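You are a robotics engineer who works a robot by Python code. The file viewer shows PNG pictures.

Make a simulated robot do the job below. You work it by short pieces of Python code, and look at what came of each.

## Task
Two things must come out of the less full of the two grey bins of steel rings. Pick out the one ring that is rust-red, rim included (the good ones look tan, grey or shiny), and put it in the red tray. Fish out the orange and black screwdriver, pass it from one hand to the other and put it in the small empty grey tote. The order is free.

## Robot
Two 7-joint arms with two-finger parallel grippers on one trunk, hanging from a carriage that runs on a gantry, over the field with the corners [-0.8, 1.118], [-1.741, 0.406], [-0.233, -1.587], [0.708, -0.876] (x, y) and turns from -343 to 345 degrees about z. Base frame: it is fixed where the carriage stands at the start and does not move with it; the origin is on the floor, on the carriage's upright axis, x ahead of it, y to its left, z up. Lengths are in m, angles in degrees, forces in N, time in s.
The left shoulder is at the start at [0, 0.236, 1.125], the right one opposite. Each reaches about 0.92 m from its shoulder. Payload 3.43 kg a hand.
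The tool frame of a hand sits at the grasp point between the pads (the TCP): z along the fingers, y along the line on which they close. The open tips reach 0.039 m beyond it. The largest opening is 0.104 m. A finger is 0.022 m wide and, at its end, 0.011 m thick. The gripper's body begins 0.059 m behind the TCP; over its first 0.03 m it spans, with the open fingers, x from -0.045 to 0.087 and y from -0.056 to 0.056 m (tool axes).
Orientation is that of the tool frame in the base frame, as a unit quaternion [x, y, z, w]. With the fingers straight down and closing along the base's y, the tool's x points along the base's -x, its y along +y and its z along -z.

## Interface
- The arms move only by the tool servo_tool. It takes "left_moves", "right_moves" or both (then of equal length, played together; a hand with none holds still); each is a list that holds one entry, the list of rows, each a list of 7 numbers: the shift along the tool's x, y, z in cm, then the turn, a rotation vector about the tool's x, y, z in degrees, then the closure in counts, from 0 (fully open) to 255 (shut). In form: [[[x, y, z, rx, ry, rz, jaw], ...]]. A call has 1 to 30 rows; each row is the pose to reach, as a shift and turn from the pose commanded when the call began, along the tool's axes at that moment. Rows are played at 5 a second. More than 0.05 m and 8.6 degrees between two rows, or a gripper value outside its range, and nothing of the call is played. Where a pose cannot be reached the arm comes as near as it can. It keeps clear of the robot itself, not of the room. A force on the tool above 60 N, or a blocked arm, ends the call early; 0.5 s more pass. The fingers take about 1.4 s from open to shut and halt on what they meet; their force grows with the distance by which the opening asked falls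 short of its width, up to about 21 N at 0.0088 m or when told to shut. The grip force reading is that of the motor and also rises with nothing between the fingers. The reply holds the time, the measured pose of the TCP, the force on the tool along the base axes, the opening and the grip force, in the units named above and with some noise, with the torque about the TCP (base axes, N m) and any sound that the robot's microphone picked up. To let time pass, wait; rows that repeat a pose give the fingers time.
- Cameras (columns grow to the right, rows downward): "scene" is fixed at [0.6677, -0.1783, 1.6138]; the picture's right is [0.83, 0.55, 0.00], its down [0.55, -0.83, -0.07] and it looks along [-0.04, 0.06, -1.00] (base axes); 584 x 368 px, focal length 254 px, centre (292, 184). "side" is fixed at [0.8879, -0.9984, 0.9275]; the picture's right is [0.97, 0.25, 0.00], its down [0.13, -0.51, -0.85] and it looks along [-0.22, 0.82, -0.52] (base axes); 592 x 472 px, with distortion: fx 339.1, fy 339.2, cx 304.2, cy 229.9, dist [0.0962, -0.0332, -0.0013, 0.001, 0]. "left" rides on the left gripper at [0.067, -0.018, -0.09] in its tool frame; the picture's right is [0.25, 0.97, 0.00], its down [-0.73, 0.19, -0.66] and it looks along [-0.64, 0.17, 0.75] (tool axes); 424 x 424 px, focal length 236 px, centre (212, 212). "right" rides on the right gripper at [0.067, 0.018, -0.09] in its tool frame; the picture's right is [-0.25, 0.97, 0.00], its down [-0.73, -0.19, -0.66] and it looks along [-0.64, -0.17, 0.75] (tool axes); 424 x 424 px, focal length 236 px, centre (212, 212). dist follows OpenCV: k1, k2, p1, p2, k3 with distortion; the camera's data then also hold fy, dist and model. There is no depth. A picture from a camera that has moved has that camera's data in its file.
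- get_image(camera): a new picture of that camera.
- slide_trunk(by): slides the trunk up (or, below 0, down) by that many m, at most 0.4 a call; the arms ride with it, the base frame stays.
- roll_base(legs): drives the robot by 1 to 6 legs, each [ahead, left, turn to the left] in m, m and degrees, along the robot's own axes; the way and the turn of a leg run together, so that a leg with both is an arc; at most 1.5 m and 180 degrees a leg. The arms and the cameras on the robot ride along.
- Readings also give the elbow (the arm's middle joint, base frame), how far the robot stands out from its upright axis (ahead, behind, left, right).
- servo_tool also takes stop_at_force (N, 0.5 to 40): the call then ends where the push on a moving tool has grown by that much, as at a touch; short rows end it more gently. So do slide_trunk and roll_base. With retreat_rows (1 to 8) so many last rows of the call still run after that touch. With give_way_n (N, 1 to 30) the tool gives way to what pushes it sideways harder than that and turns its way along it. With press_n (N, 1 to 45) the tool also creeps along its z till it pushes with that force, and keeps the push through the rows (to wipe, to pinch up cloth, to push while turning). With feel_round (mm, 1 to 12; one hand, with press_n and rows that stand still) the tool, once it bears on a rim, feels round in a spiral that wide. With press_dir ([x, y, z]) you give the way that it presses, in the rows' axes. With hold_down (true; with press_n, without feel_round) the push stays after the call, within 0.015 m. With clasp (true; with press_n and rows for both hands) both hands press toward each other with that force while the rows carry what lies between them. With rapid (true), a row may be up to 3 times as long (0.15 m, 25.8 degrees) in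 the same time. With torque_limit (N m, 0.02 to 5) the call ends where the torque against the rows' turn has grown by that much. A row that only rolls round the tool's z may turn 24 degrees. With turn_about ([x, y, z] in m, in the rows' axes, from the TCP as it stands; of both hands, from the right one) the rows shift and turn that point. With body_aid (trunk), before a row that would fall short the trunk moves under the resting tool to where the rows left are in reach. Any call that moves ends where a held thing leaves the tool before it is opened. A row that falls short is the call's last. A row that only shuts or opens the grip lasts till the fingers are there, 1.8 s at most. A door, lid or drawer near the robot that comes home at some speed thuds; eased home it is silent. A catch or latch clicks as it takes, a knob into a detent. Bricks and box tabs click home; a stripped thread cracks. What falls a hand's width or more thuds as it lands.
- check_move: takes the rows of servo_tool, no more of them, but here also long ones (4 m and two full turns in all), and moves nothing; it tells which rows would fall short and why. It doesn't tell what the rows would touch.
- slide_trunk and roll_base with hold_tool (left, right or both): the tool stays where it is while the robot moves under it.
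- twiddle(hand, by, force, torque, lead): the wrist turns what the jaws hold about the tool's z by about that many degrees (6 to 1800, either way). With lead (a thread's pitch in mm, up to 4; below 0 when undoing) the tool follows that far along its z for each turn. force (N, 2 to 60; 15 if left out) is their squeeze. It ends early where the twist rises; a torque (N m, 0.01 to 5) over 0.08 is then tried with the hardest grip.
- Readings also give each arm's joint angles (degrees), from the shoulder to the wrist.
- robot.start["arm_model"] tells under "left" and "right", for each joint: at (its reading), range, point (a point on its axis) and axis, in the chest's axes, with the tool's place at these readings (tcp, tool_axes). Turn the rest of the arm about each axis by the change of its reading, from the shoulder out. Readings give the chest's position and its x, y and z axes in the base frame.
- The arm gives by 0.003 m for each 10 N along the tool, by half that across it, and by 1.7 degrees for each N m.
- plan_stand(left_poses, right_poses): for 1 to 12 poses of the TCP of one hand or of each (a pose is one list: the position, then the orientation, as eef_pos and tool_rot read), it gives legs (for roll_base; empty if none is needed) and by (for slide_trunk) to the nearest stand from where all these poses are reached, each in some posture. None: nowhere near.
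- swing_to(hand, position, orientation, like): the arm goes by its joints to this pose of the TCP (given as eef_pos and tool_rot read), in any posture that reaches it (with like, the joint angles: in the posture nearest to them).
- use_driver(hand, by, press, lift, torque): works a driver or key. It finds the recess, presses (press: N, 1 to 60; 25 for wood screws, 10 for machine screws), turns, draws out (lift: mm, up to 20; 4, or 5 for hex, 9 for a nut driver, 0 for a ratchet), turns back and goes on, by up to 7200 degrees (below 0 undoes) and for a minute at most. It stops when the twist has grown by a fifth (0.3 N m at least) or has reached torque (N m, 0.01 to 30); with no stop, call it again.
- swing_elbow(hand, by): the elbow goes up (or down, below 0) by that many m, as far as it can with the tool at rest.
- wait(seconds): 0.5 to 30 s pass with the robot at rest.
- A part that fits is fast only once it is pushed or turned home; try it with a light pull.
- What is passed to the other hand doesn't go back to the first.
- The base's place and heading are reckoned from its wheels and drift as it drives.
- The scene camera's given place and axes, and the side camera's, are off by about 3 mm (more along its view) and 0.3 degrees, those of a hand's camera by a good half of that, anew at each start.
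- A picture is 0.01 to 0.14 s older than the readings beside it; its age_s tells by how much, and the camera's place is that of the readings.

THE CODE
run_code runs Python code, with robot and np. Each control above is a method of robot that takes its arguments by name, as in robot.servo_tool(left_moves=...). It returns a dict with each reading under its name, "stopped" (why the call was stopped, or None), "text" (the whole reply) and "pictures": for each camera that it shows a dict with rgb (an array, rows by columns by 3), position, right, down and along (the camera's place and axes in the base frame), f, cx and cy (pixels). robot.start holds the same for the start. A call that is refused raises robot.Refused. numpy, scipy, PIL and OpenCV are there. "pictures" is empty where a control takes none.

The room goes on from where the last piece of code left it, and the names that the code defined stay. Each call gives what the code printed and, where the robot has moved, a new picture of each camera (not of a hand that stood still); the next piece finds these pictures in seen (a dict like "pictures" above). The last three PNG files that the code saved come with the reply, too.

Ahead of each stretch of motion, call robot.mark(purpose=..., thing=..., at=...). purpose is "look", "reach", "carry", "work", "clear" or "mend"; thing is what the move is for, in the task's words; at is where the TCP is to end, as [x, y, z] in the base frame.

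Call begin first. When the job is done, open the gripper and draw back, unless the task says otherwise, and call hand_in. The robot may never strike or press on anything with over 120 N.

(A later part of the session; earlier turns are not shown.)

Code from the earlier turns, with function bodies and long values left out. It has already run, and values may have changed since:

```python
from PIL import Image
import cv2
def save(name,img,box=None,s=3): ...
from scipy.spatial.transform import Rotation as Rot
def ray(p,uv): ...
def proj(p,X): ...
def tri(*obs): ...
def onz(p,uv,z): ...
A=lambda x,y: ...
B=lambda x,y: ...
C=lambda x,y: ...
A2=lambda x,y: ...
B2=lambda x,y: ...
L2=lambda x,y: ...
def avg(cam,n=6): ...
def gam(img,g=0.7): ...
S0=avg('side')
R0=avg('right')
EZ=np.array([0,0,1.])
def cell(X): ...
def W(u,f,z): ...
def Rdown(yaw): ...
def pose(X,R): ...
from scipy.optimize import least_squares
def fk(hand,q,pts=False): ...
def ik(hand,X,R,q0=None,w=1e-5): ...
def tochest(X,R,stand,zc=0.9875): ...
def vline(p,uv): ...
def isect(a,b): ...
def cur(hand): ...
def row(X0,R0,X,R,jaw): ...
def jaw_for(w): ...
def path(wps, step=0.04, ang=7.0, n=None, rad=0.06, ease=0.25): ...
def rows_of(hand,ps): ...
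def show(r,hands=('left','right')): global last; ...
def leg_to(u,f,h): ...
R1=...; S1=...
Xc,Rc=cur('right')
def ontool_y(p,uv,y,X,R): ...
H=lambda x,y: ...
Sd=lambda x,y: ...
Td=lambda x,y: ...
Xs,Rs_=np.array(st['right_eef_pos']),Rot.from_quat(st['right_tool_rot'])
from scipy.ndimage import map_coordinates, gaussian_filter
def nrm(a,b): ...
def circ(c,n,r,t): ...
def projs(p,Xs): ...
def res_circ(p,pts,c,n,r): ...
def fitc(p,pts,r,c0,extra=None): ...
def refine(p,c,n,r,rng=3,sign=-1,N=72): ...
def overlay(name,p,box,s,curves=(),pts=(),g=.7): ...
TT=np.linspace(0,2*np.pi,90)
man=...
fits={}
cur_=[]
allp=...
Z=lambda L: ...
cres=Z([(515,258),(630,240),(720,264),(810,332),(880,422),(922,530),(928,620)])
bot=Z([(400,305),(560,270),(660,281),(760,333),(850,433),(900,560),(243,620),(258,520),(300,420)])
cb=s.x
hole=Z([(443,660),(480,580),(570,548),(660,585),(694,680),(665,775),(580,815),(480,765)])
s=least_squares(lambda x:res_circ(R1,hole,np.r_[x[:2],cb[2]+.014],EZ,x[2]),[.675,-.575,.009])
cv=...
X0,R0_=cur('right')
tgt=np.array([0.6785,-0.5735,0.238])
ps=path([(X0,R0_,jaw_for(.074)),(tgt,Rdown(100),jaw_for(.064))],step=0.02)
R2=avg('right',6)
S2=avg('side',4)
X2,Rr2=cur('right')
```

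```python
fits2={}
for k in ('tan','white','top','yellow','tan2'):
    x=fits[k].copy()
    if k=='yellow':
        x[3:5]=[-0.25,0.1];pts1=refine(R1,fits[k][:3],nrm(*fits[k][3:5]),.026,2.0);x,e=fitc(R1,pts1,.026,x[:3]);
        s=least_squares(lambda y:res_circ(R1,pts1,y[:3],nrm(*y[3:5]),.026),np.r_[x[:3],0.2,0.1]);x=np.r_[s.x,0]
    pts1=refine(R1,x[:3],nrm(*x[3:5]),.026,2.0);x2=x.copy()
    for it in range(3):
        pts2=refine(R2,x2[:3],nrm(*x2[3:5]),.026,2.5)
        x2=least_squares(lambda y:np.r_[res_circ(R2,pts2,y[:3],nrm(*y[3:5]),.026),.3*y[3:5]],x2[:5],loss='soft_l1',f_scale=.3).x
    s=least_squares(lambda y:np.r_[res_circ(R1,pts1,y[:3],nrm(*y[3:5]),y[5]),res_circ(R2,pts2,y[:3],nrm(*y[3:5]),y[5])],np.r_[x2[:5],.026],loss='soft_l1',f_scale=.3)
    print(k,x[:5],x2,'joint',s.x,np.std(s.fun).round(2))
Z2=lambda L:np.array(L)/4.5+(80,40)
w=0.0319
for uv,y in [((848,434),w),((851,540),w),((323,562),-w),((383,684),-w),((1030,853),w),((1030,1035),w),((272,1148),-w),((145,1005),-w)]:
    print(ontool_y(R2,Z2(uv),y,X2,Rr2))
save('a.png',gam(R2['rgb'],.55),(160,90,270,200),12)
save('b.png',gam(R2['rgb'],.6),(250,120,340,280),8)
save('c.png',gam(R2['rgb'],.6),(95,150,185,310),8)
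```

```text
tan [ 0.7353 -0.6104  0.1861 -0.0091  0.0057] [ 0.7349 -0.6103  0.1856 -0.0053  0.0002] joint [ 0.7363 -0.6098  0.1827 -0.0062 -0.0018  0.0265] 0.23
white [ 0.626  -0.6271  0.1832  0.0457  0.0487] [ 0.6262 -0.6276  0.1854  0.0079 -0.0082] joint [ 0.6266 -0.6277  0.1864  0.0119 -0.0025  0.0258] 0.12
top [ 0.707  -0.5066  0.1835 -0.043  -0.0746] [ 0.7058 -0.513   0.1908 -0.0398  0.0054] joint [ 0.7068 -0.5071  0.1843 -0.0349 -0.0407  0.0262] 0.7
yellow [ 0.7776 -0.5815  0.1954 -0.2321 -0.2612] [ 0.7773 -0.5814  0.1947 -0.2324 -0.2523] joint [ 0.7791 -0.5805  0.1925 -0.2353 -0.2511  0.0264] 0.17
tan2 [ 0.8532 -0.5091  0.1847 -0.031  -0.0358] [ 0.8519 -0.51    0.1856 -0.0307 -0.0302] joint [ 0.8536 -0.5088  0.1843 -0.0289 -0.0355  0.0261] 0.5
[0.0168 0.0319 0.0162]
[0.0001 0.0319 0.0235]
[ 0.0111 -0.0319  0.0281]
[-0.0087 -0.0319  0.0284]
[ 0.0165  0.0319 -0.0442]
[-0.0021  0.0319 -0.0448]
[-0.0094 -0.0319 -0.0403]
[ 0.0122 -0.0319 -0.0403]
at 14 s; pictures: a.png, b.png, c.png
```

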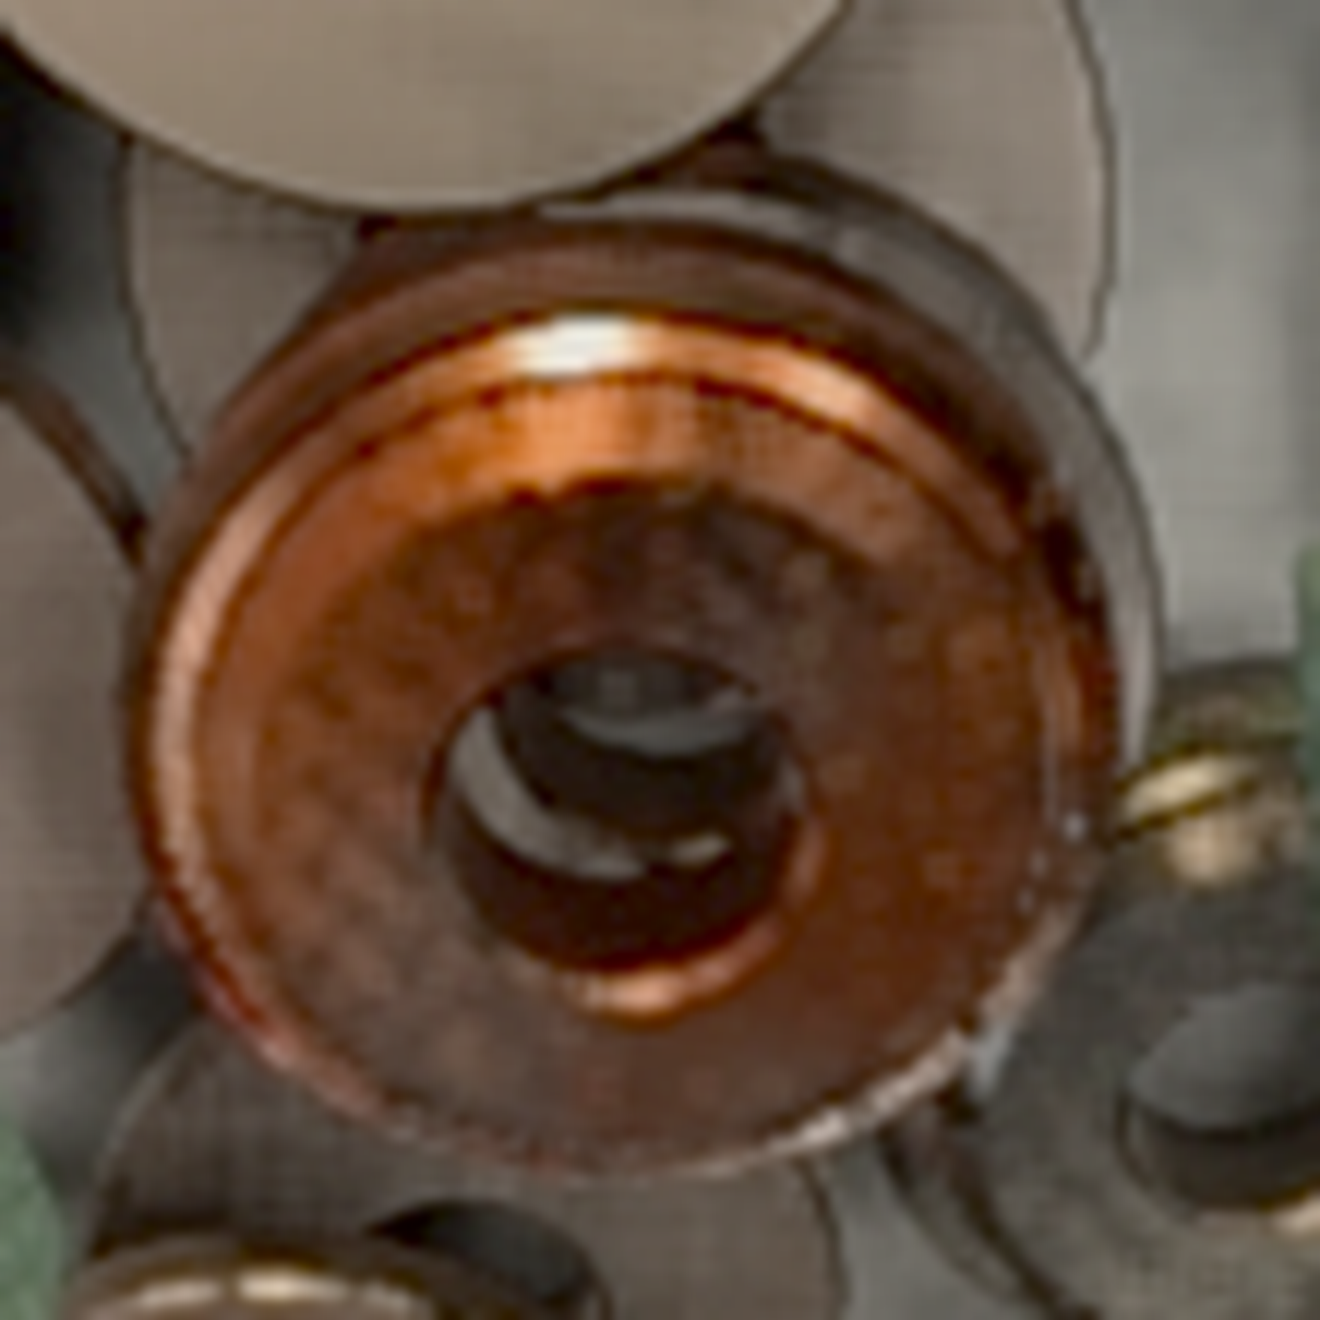

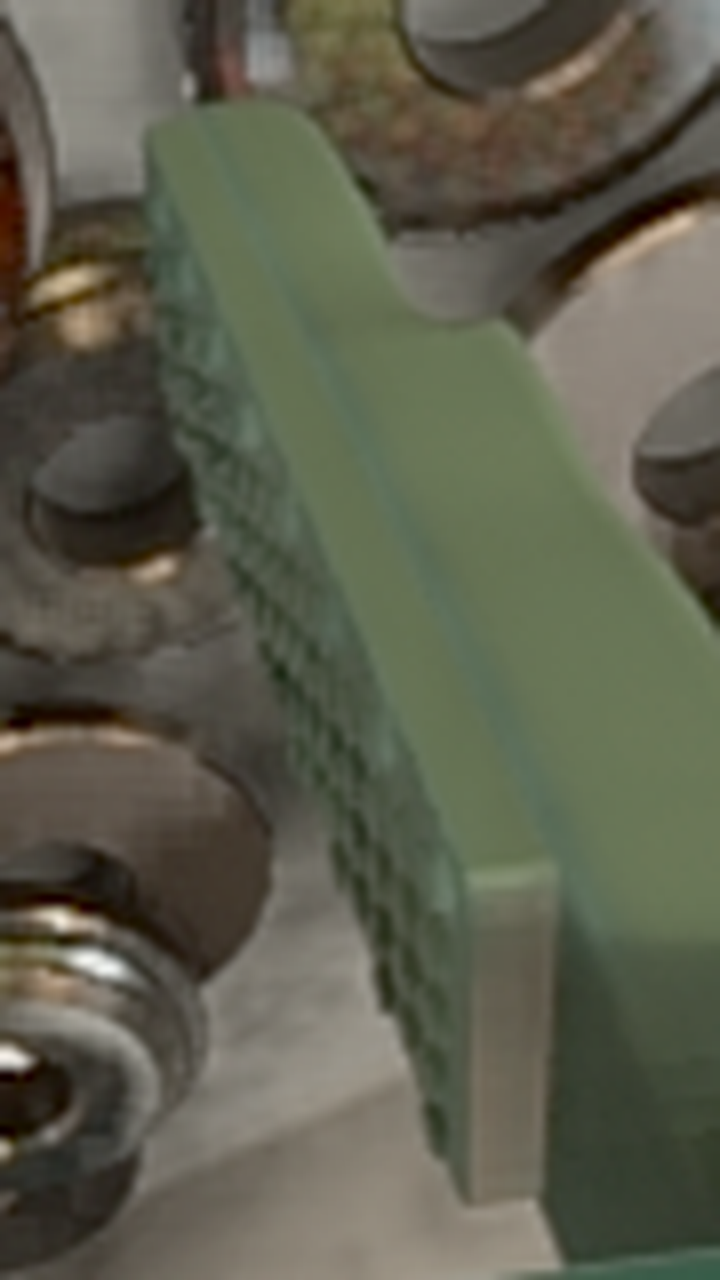

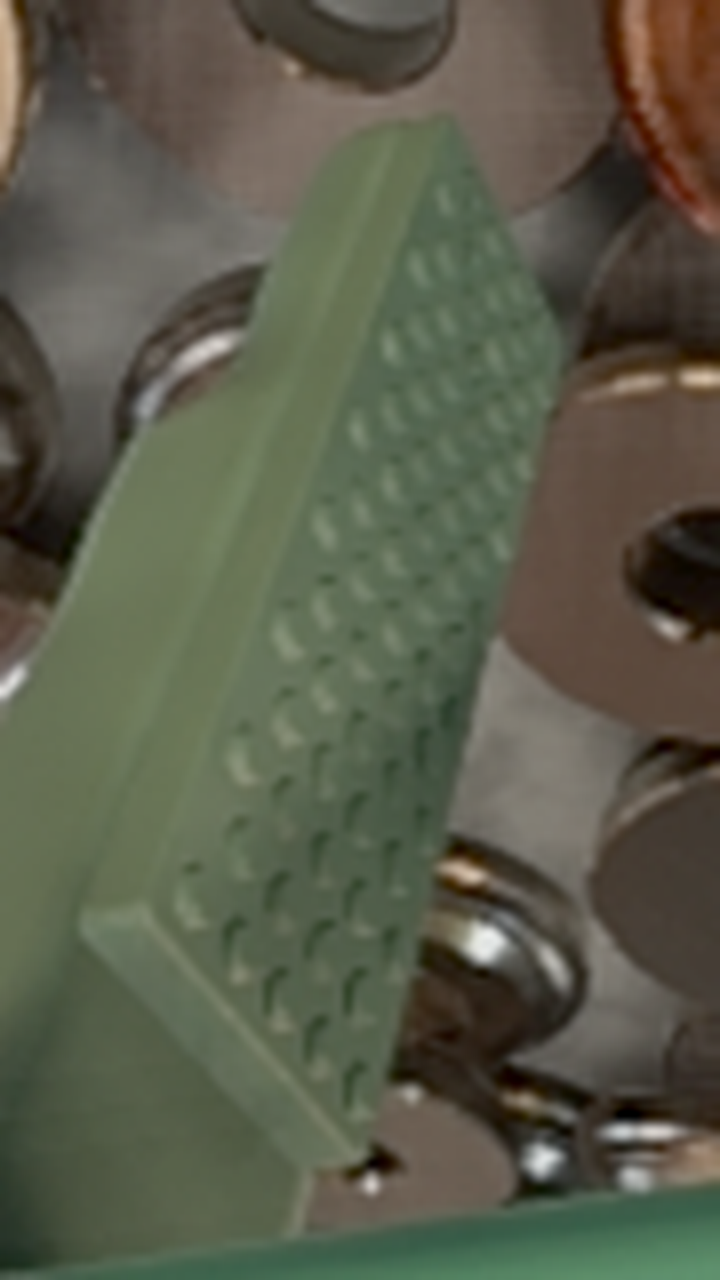

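```python
obs=[(0,.104,1,1,1,(302.9,121.4)),(0,.104,1,-1,1,(302.3,156.9)),(0,.104,1,1,0,(367.1,201.7)),(0,.104,1,-1,0,(358.3,245.4)),(0,.104,-1,1,1,(124,166.7)),(0,.104,-1,-1,1,(137.3,190.4)),(0,.104,-1,-1,0,(102.9,285.1)),
(1,.0741,1,1,1,(277.9,132.9)),(1,.0741,1,1,0,(323.9,222.1)),(1,.0741,1,-1,0,(321,264.7)),(1,.0741,-1,1,1,(144.6,164.7)),(1,.0741,-1,-1,1,(158.3,192.1)),(1,.0741,-1,1,0,(102.4,261.9)),(1,.0741,-1,-1,0,(130.3,292.4)),
(2,.0638,1,1,1,(268.3,136.9)),(2,.0638,1,1,0,(308.5,229.8)),(2,.0638,1,-1,0,(308.5,270.4)),(2,.0638,-1,1,1,(151.3,164.0)),(2,.0638,-1,-1,1,(165.3,191.9)),(2,.0638,-1,1,0,(113.1,263.5)),(2,.0638,-1,-1,0,(141.5,294.4))]
def camtool(p,X,R): return dict(p,position=R.inv().apply(p['position']-X),right=R.inv().apply(p['right']),down=R.inv().apply(p['down']),along=R.inv().apply(p['along']))
CT=camtool(R2,X2,Rr2);print(CT['position'],camtool(R1,Xc,Rc)['position'],camtool(R0,Xs,Rs_)['position'])
def f(x):
    zt=x[0:3];L,at,ab,dt,db,ox,oy=x[3:10];rv=Rot.from_rotvec(x[10:13]);e=[]
    for i,w,s,sx,tip,uv in obs:
        P_=np.array([ox+sx*(at if tip else ab),oy+s*(w/2+(dt if tip else db)),zt[i]-(0 if tip else L)])
        e+=list(proj(CT,rv.apply(P_-CT['position'])+CT['position'])-uv)
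    return np.r_[e,x[10:13]/0.003*.5,dt/.0005*.5,db/.001*.5,ox/.0015*.5,oy/.0015*.5]
s=least_squares(f,[.036,.028,.027,.068,.01,.011,0,0,0,0,0,0,0],loss='soft_l1',x_scale=1e-3);print(s.x*1000,s.fun.round(1))
print('sd',np.sqrt(np.diag(np.linalg.inv(s.jac.T@s.jac)))*500)
# ring profile from R2
Z3=lambda L:np.array(L)/12+(160,90)
Z1=lambda L:np.array(L)/12+(160,65)
rimtop2=Z3([(600,310),(400,365),(250,495),(160,660),(150,800),(800,345),(950,445),(1040,580),(1085,720)])
rimbot2=Z3([(640,225),(450,255),(300,345),(800,260),(950,355),(1040,460),(180,490),(125,700),(1115,680)])
holebot2=Z3([(450,770),(500,845),(600,878),(690,865)])
holetop2=Z3([(420,800),(470,700),(620,635),(770,700),(825,840),(770,970),(630,1020)])
top2=Z3([(630,478),(420,530),(280,700),(265,850),(850,545),(990,720)])
low2=Z3([(700,190),(830,205),(950,260),(1060,370),(1130,490),(1160,620),(1148,740)])
lowhole2=Z3([(495,720),(540,800),(640,838),(720,830)])
for ro in (.026,.0265,.027):
    def g(x):
        c=x[:3];n=nrm(*x[3:5]);h1,T,r1,rt,rh,rht=x[5:11];cl=c+[x[11],x[12],0];cl[2]=c[2]-(x[11]*n[0]+x[12]*n[1])/n[2]
        return np.r_[res_circ(R2,rimbot2,c,n,ro),res_circ(R2,rimtop2,c+h1*n,n,r1),res_circ(R2,holebot2,c,n,rh),res_circ(R2,holetop2,c+T*n,n,rht),res_circ(R2,top2,c+T*n,n,rt),res_circ(R2,low2,cl,n,ro-.0003),res_circ(R2,lowhole2,cl,n,rh),res_circ(R1,bot,c,n,ro),res_circ(R1,cres,cl,n,ro),res_circ(R1,hole,c+T*n,n,rht),x[3:5]*10,(rh-.0088)*500]
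    s=least_squares(g,[.678,-.573,.188,0,0,.005,.013,.026,.018,.009,.01,-.003,0],loss='soft_l1',f_scale=.4,x_scale=1e-3);print(ro,s.x,np.std(s.fun).round(2))
    if ro==.0265: G=s.x
c=G[:3];n=nrm(*G[3:5])
overlay('a.png',R2,(160,90,270,200),11,[(circ(c,n,.0265,TT),(0,255,0)),(circ(c+G[5]*n,n,G[7],TT),(0,255,255)),(circ(c+G[6]*n,n,G[8],TT),(255,255,0)),(circ(c+G[6]*n,n,G[10],TT),(255,255,0)),(circ(c,n,G[9],TT),(0,255,0)),(circ(c+[G[11],G[12],0],n,.026,TT),(255,0,255))],g=.55)
```

```text
[ 0.0677  0.0178 -0.0896] [ 0.067   0.0167 -0.0903] [ 0.0668  0.0177 -0.0888]
[37.3245 31.6692 29.9049 69.3393 10.0557 10.7582  1.0062  0.897   0.2731  0.6176  0.0881 -0.4056  2.6119] [ 0.1  0.4  0.9 -2.   0.6 -0.2 -0.5  0.1 -0.3 -1.   1.2  1.2  0.2  0.1 -0.9 -0.   0.3  0.6  0.1 -0.5 -0.3  0.3 -0.3 -0.  -0.3 -0.4  0.2 -0.  -0.5
 -0.3 -0.   0.1 -0.6  0.1  0.7  0.5 -0.1  0.2  0.5 -0.1 -0.6  0.2  0.  -0.1  0.4  1.   0.4  0.1  0.2]
sd [0.8809 0.8839 0.8801 0.5529 0.147  0.1071 0.2936 0.26   0.4623 0.2711 1.4442 2.642  1.8675]
0.026 [ 0.6786 -0.5725  0.1902 -0.023  -0.018   0.006   0.0112  0.0239  0.0183  0.0086  0.0103 -0.0026 -0.0019] 0.48
0.0265 [ 0.6787 -0.5715  0.1886 -0.0202 -0.017   0.0058  0.0106  0.0242  0.0185  0.0086  0.0104 -0.0024 -0.002 ] 0.5
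0.027 [ 0.6788 -0.5705  0.1868 -0.0207 -0.018   0.0056  0.0103  0.0246  0.0187  0.0086  0.0105 -0.0023 -0.0021] 0.54
at 14 s; pictures: a.png
```

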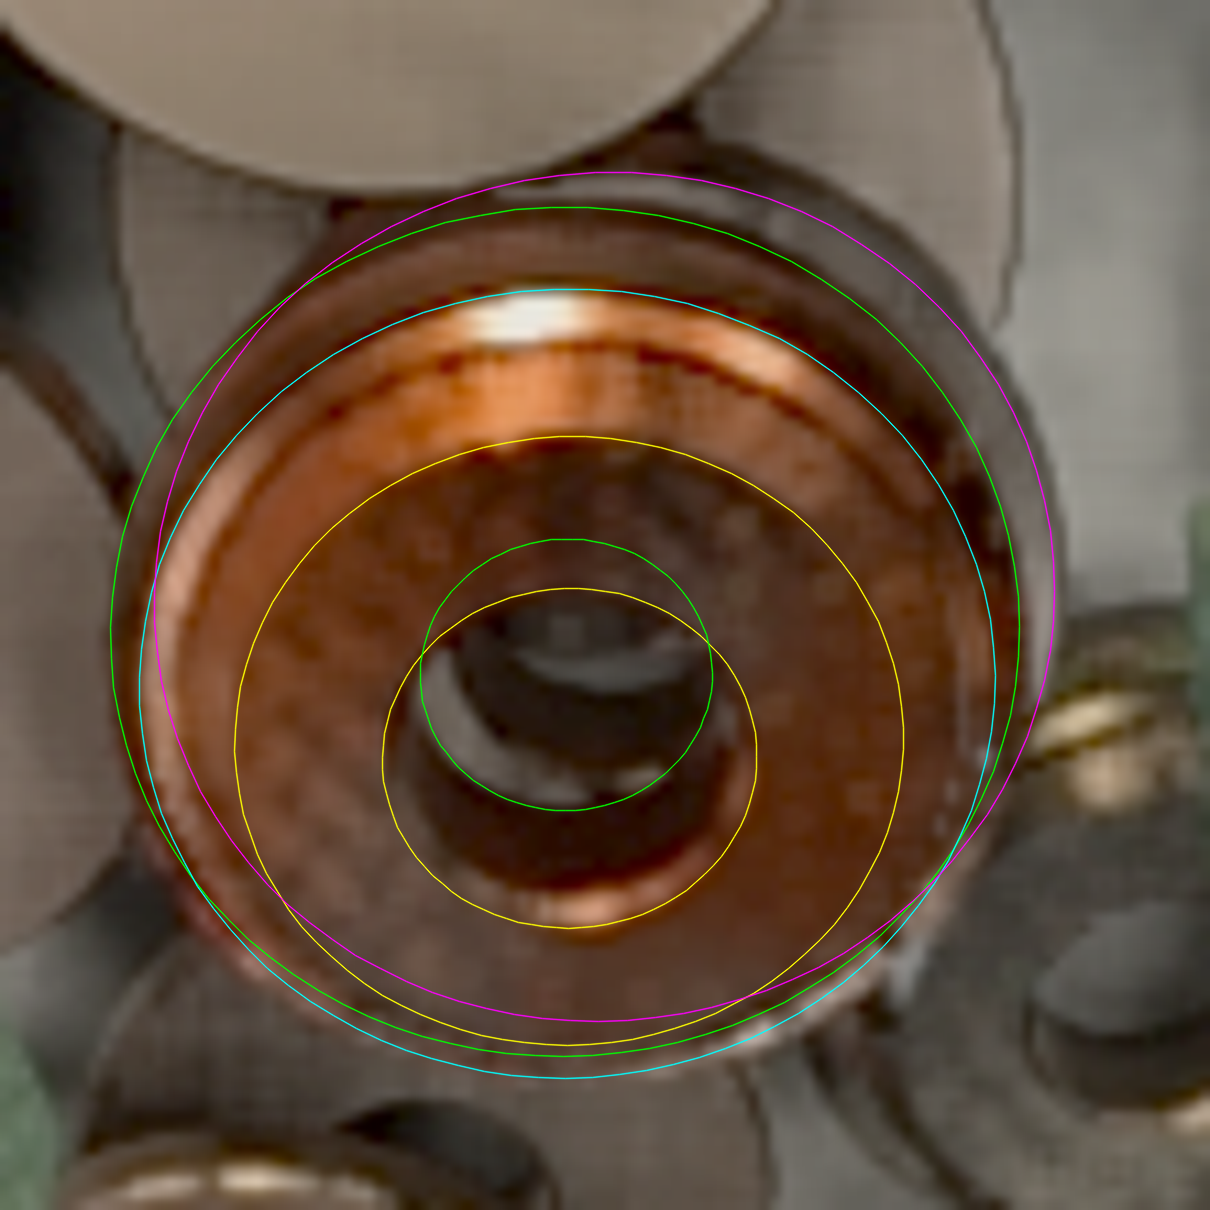

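```python
def fitflat(p,pts,r,x0):
    s=least_squares(lambda y:res_circ(p,pts,y,EZ,r),x0,loss='soft_l1',f_scale=.3);return s.x,np.std(s.fun).round(2)
lowpts=Z2([(90,470),(115,545),(170,600),(225,617),(360,615),(400,580),(400,420),(365,375),(335,355)])
print('low',fitflat(R2,lowpts,.0261,[.73,-.57,.17]))
print('low R1',fitflat(R1,np.array([(388,370),(400,415),(440,455),(500,474),(550,455),(575,420),(570,345),(540,300)])/3.3,.0261,[.73,-.57,.17]))
under=Z3([(130,150),(125,230),(145,360),(185,445),(1075,10),(1108,120),(1108,250),(1088,350)])
print('under',fitflat(R2,under,.0261,[.68,-.59,.17]))
nb=Z2([(272,20),(280,90),(320,180),(400,260),(520,302),(620,280),(690,215),(712,175)])
print('neighbour',fitflat(R2,nb,.0261,[.69,-.62,.185]))
x=fits['tan'];c=np.array([0.7349,-0.6103,0.1856])
hp=refine(R2,c,EZ,.0092,2.5,sign=1);print('hole r',np.median([np.linalg.norm(onz(R2,q,.1856)-c) for q in hp]))
green=Z2([(868,340),(875,400),(885,275),(1000,490),(1100,470),(1190,380),(1233,260),(1215,190),(1180,155)])
for ro in (.0265,.027,.0275): print('green',ro,fitflat(R2,green,ro,[.61,-.58,.16]))
save('a.png',gam(R2['rgb'],.55),(40,20,200,200),7)
save('b.png',gam(R2['rgb'],.55),(270,50,424,250),6.5)
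save('c.png',gam(R2['rgb'],.55),(150,185,300,300),9)
```

```text
low (array([ 0.7309, -0.5713,  0.1756]), np.float64(0.77))
low R1 (array([ 0.7334, -0.5697,  0.1725]), np.float64(0.55))
under (array([ 0.677 , -0.5914,  0.1729]), np.float64(0.17))
neighbour (array([ 0.6832, -0.6254,  0.1879]), np.float64(0.38))
hole r 0.010094027689612959
green 0.0265 (array([ 0.6089, -0.5816,  0.1629]), np.float64(0.51))
green 0.027 (array([ 0.6077, -0.5804,  0.1597]), np.float64(0.51))
green 0.0275 (array([ 0.6065, -0.5793,  0.1566]), np.float64(0.51))
at 14 s; pictures: a.png, b.png, c.png
```

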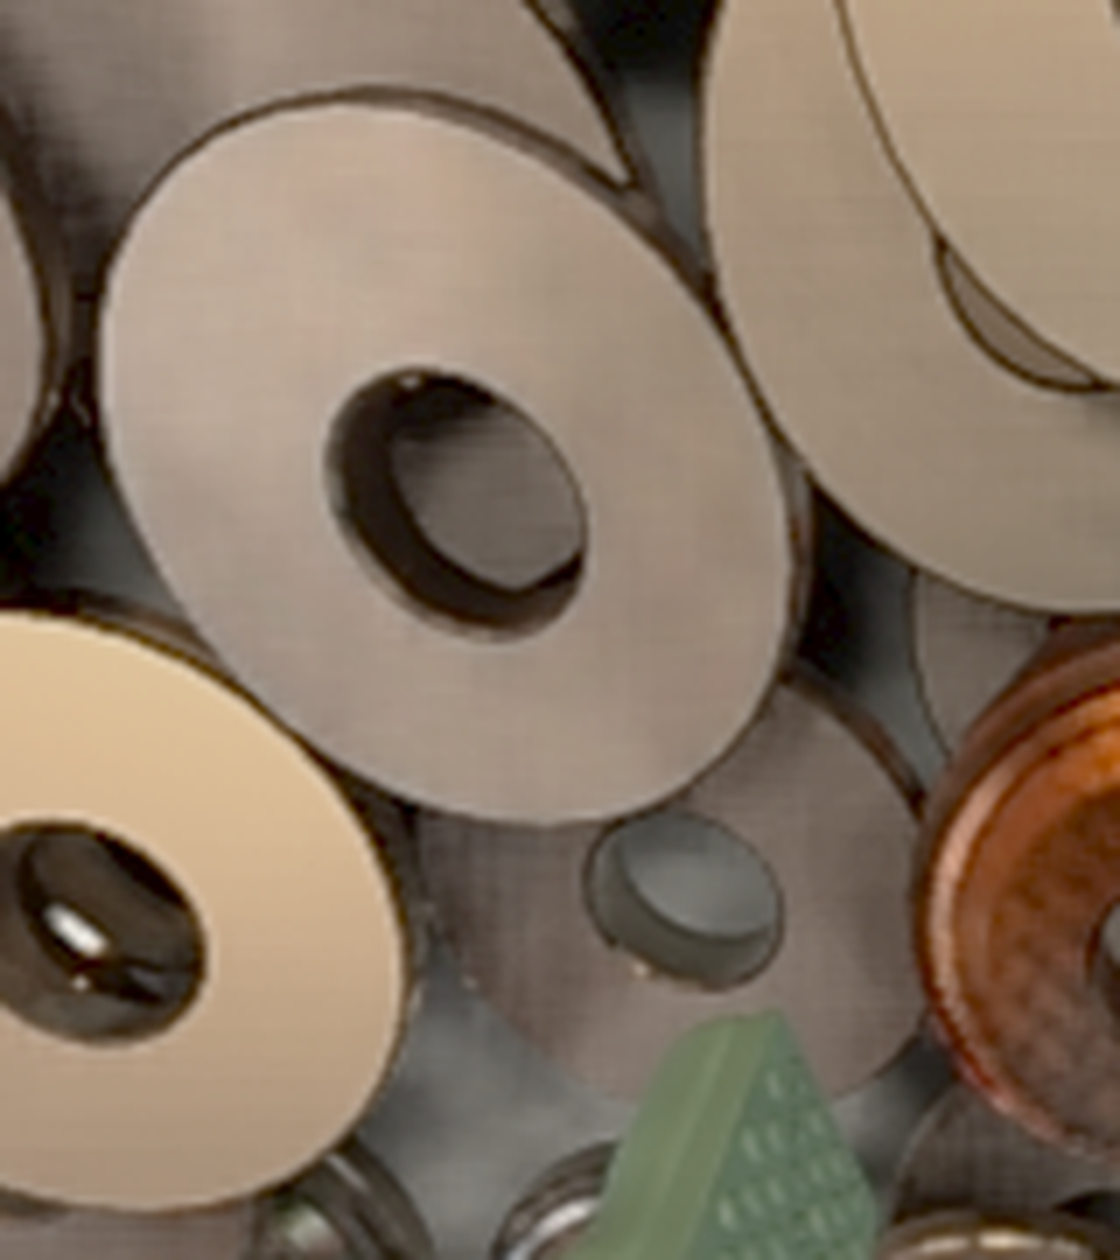

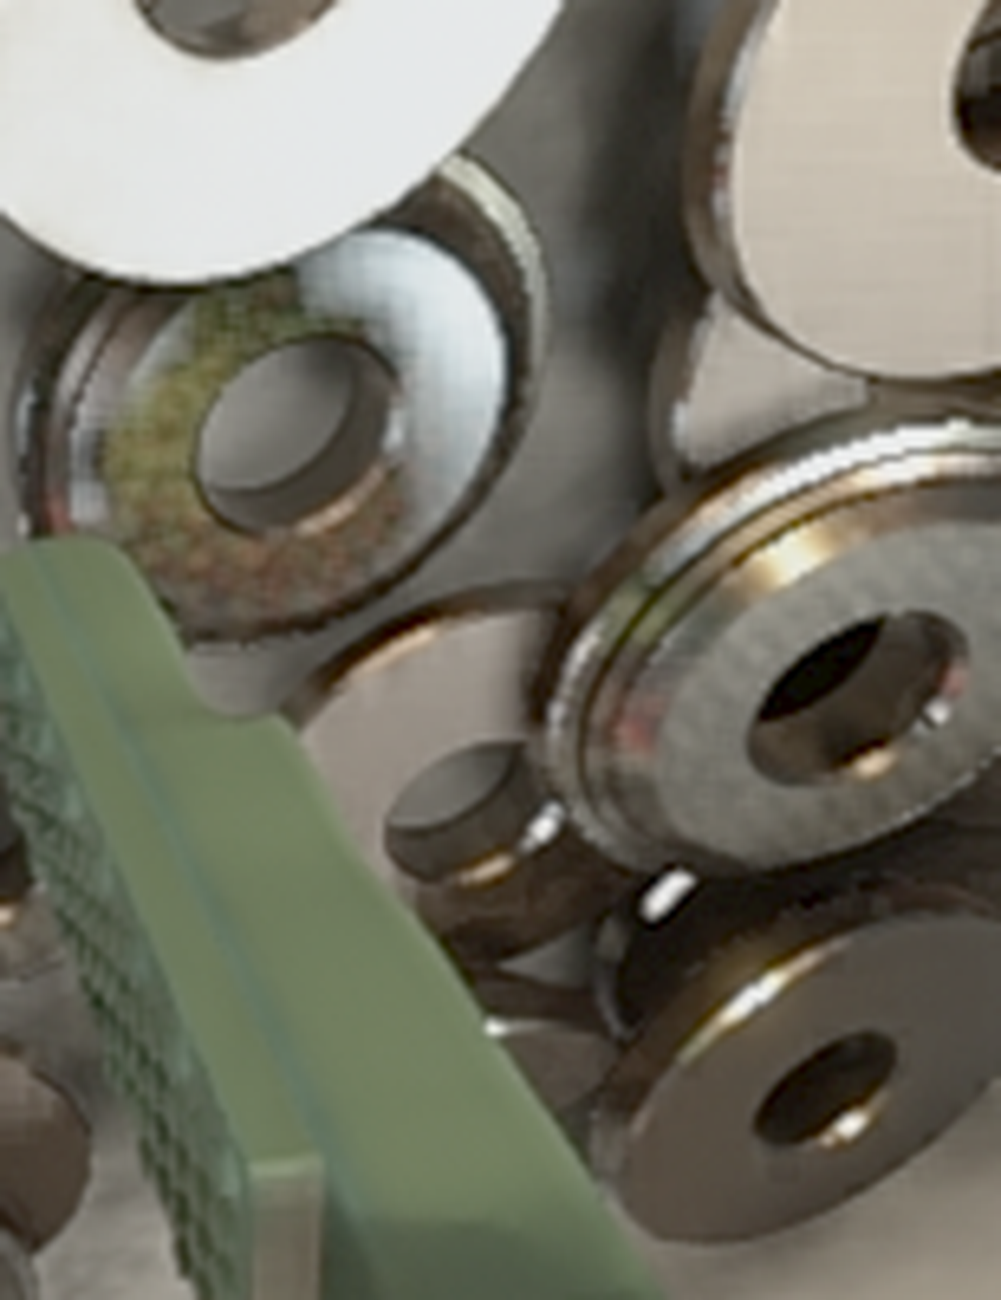

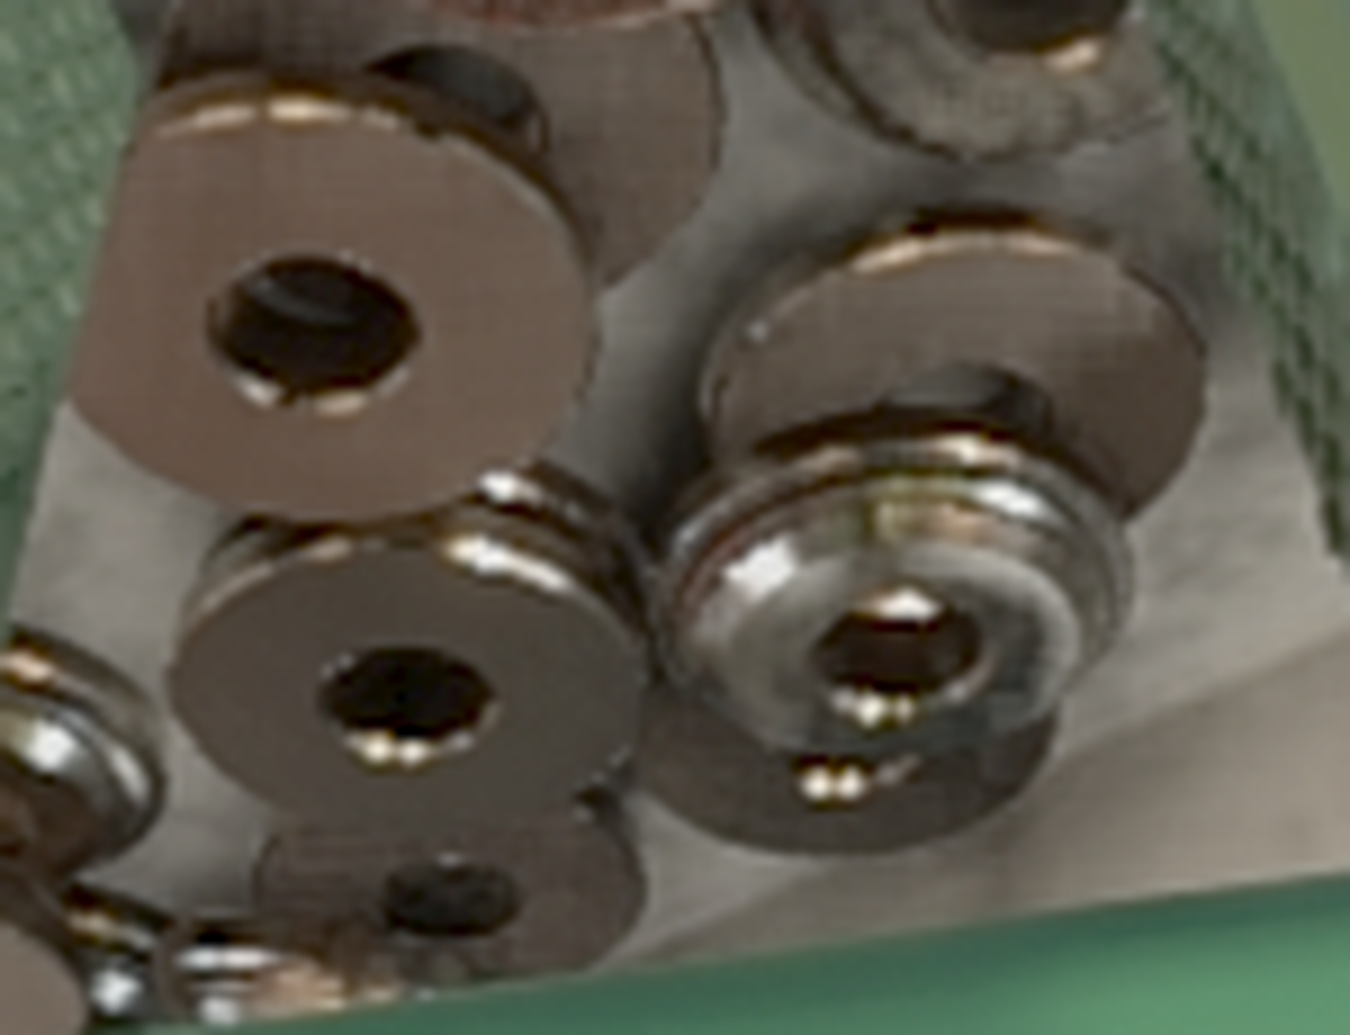

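```python
Rg=Rdown(100)*Rot.from_euler('x',-3,degrees=True)
Xg=np.array([0.6788,-0.5705,0.1868])-Rg.apply([0.0003,0.0005,0.0287]);print(Xg)
ps=path([(X2,Rr2,jaw_for(.064)),(Xg,Rg,jaw_for(.064))],n=5)
show(robot.servo_tool(right_moves=[rows_of('right',ps)],stop_at_force=6),['right'])
def meanpose(hand,n=8):
    pos=[];ims=[]
    for i in range(n):
        p=robot.get_image(camera=hand)['pictures'][hand];pos.append(p['position']);ims.append(p['rgb'].astype(float))
    p=dict(p);p['position']=np.mean(pos,0);p['rgb']=np.mean(ims,0).astype(np.uint8);print('sd',np.std(pos,0));return p
R3=meanpose('right');X3,Rr3=cur('right')
print(R3['position'],X3+Rr3.apply(CT['position']))
c=np.array([0.6788,-0.5705,0.1868])
overlay('a.png',R3,(120,100,310,240),7,[(circ(c,EZ,.027,TT),(0,255,0)),(circ(c+[0,0,.0103],EZ,.0105,TT),(255,255,0))],g=.55)
```

```text
[ 0.6807 -0.5699  0.2154]
t 16.1 stopped: None base [0.2512, -0.2922, 57.8] trunk [0.002, 0.642]
right [0.6806, -0.5714, 0.2148] cell [0.2003 0.8658 0.2148] rot [0.766, -0.643, -0.016, 0.021] F [0.4, 0.7, -0.5] w 0.0638 gf 0.1 q [89.5, -10.2, 2.7, 65.5, 17.2, -70.9, -110.8]
  > right joints allow a turn about the tool's z of: [280.0, -60.0]
sd [0. 0. 0.]
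[ 0.6791 -0.6374  0.3052] [ 0.6794 -0.6402  0.3054]
at 16 s; pictures: scene, right, side, a.png
```

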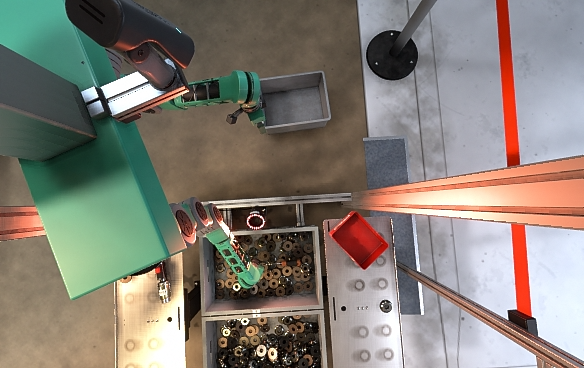

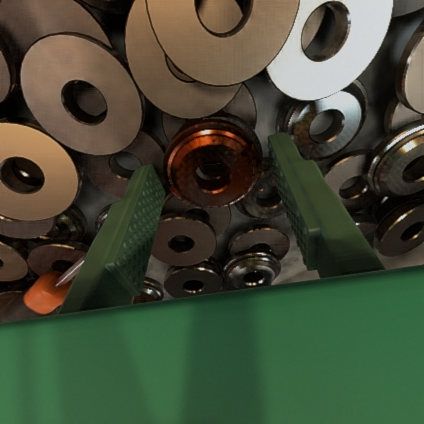

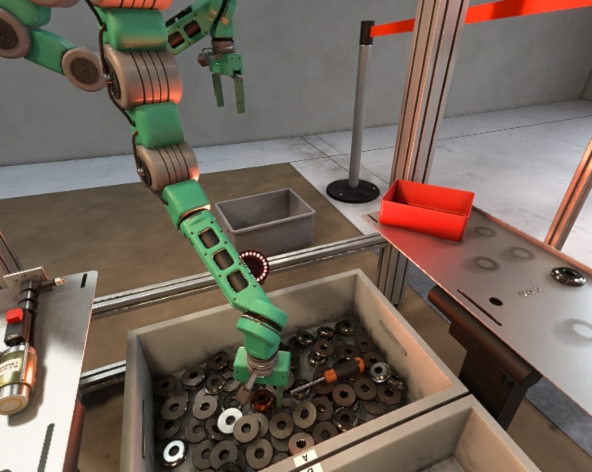

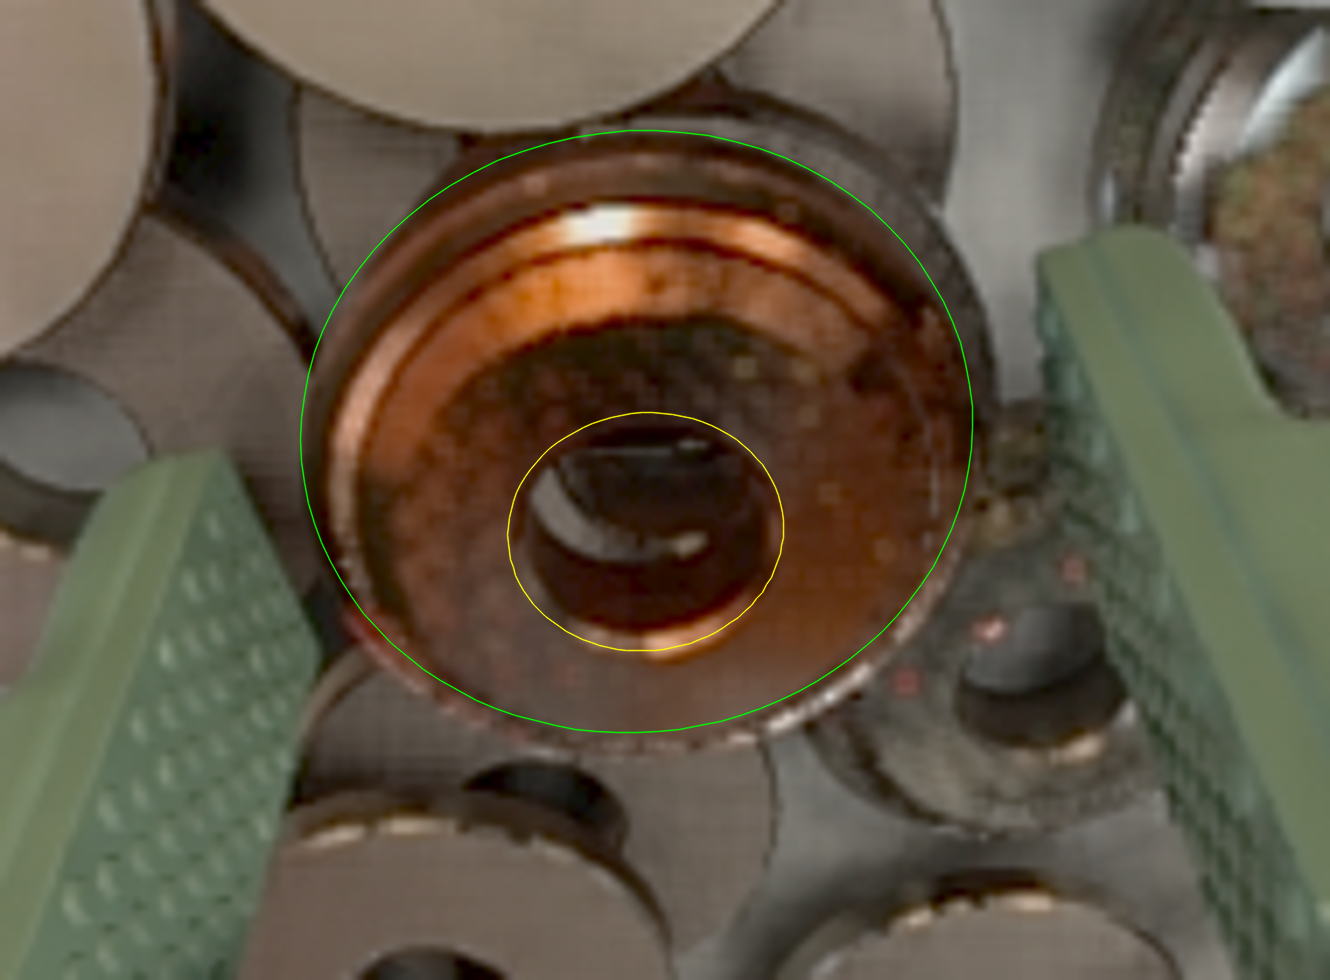

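```python
show(robot.servo_tool(right_moves=[[[0,0,-0.08,0,0,0,jaw_for(.058)],[0,0,-0.08,0,0,0,jaw_for(.052)],[0,0,-0.08,0,0,0,255],[0,0,-0.08,0,0,0,255]]]),['right'])
R4=meanpose('right',4)
save('a.png',gam(R4['rgb'],.55),(120,100,310,240),7)
```

```text
t 17.9 stopped: None base [0.2512, -0.2922, 57.8] trunk [0.002, 0.642]
right [0.6801, -0.5699, 0.2155] cell [0.2008 0.8643 0.2155] rot [0.766, -0.642, -0.017, 0.022] F [-1.4, -0.9, 0.3] w 0.0539 gf 19.6 q [89.4, -10.3, 2.8, 65.6, 17.1, -71.2, -110.6]
  > right joints allow a turn about the tool's z of: [280.0, -60.0]
sd [0. 0. 0.]
at 18 s; pictures: scene, right, side, a.png
```

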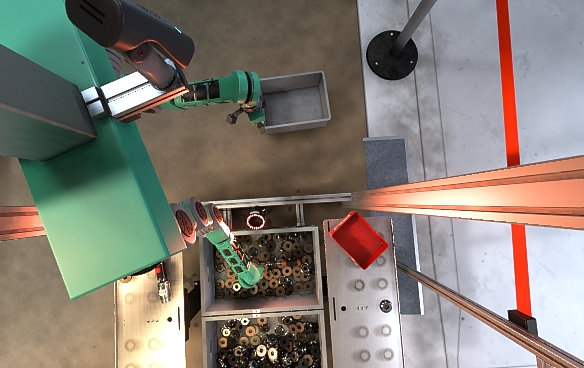

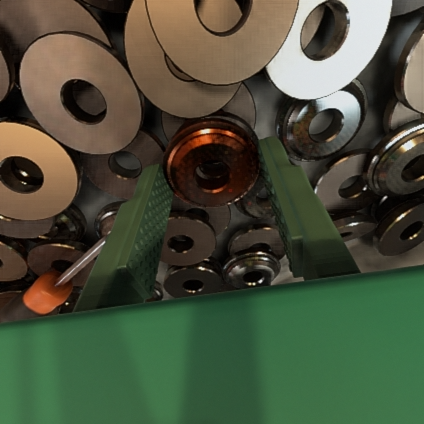

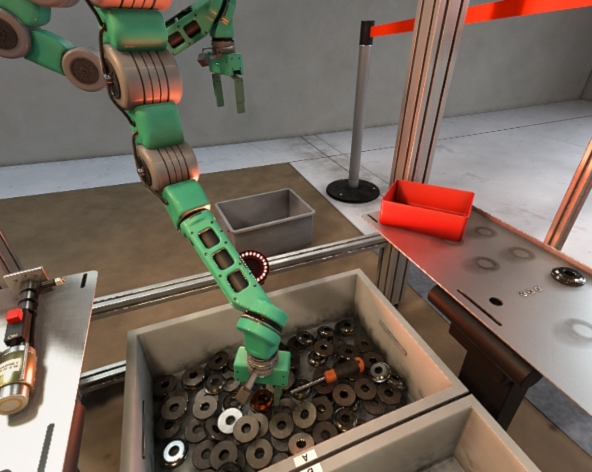

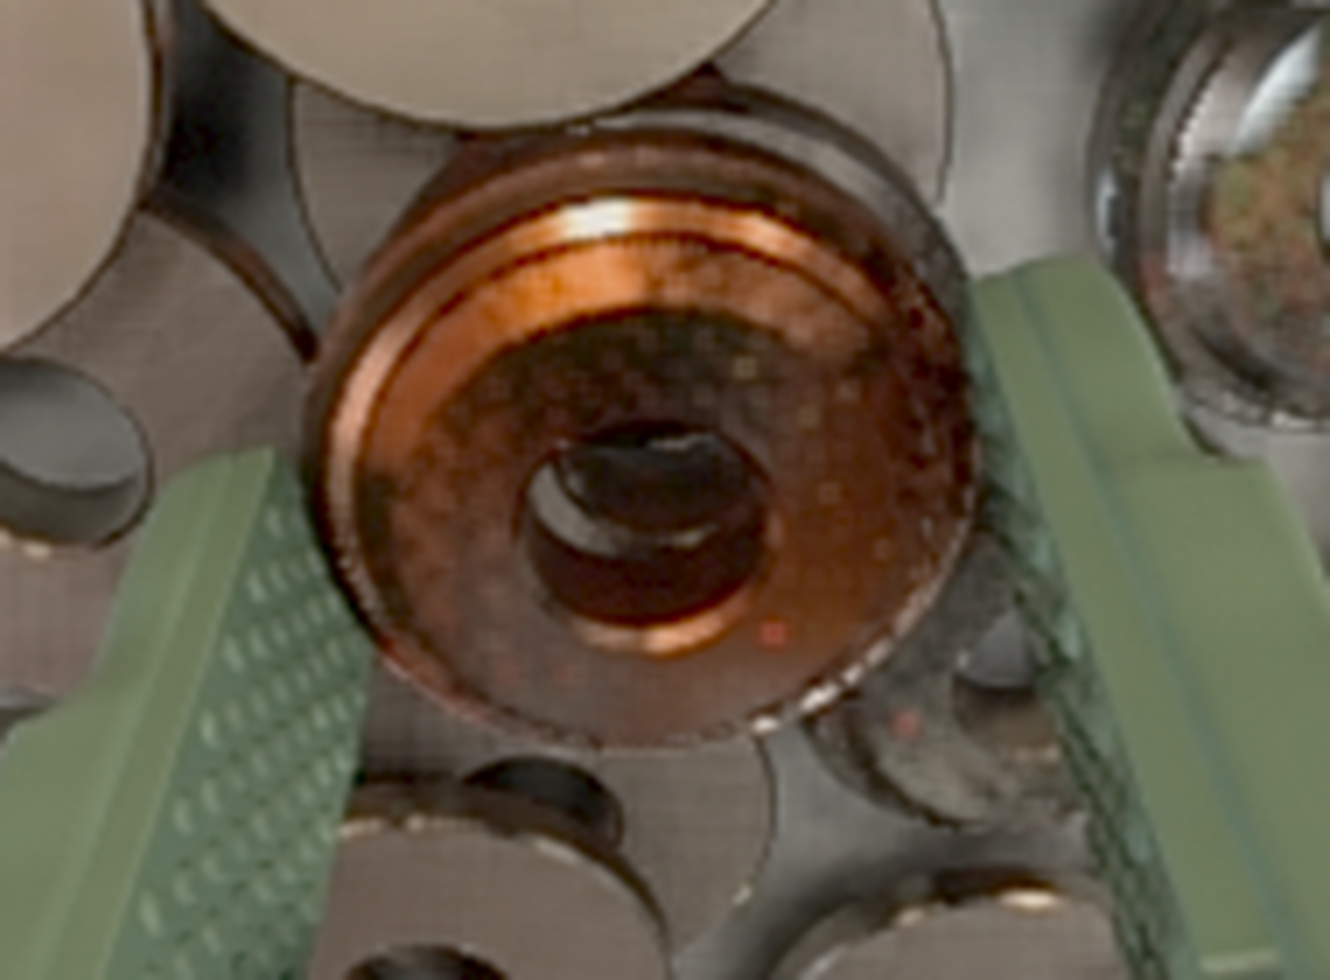

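```python
robot.mark(purpose='carry',thing='rust-red ring',at=[float(v) for v in W(.70,.725,.505)])
X0,R0_=cur('right')
ps=path([(X0,R0_,255),(X0+[0,0,.03],R0_,255)],n=4)
show(robot.servo_tool(right_moves=[rows_of('right',ps)]),['right'])
R5=meanpose('right',4);S5=avg('side',3)
save('a.png',gam(R5['rgb'],.55),(100,40,330,240),6)
save('b.png',gam(S5['rgb'],.7),(220,350,320,440),10)
```

```text
t 19.1 stopped: None base [0.2511, -0.2922, 57.8] trunk [0.002, 0.642]
right [0.679, -0.5704, 0.2465] cell [0.1996 0.864  0.2465] rot [0.767, -0.641, -0.017, 0.022] F [-0.3, -0.8, -1.3] w 0.0539 gf 19.8 q [89.6, -15.5, 5.9, 72.9, 19.5, -77.6, -108.8]
  > right joints allow a turn about the tool's z of: [280.0, -60.0]
sd [0. 0. 0.]
at 19 s; pictures: scene, right, side, a.png, b.png
```

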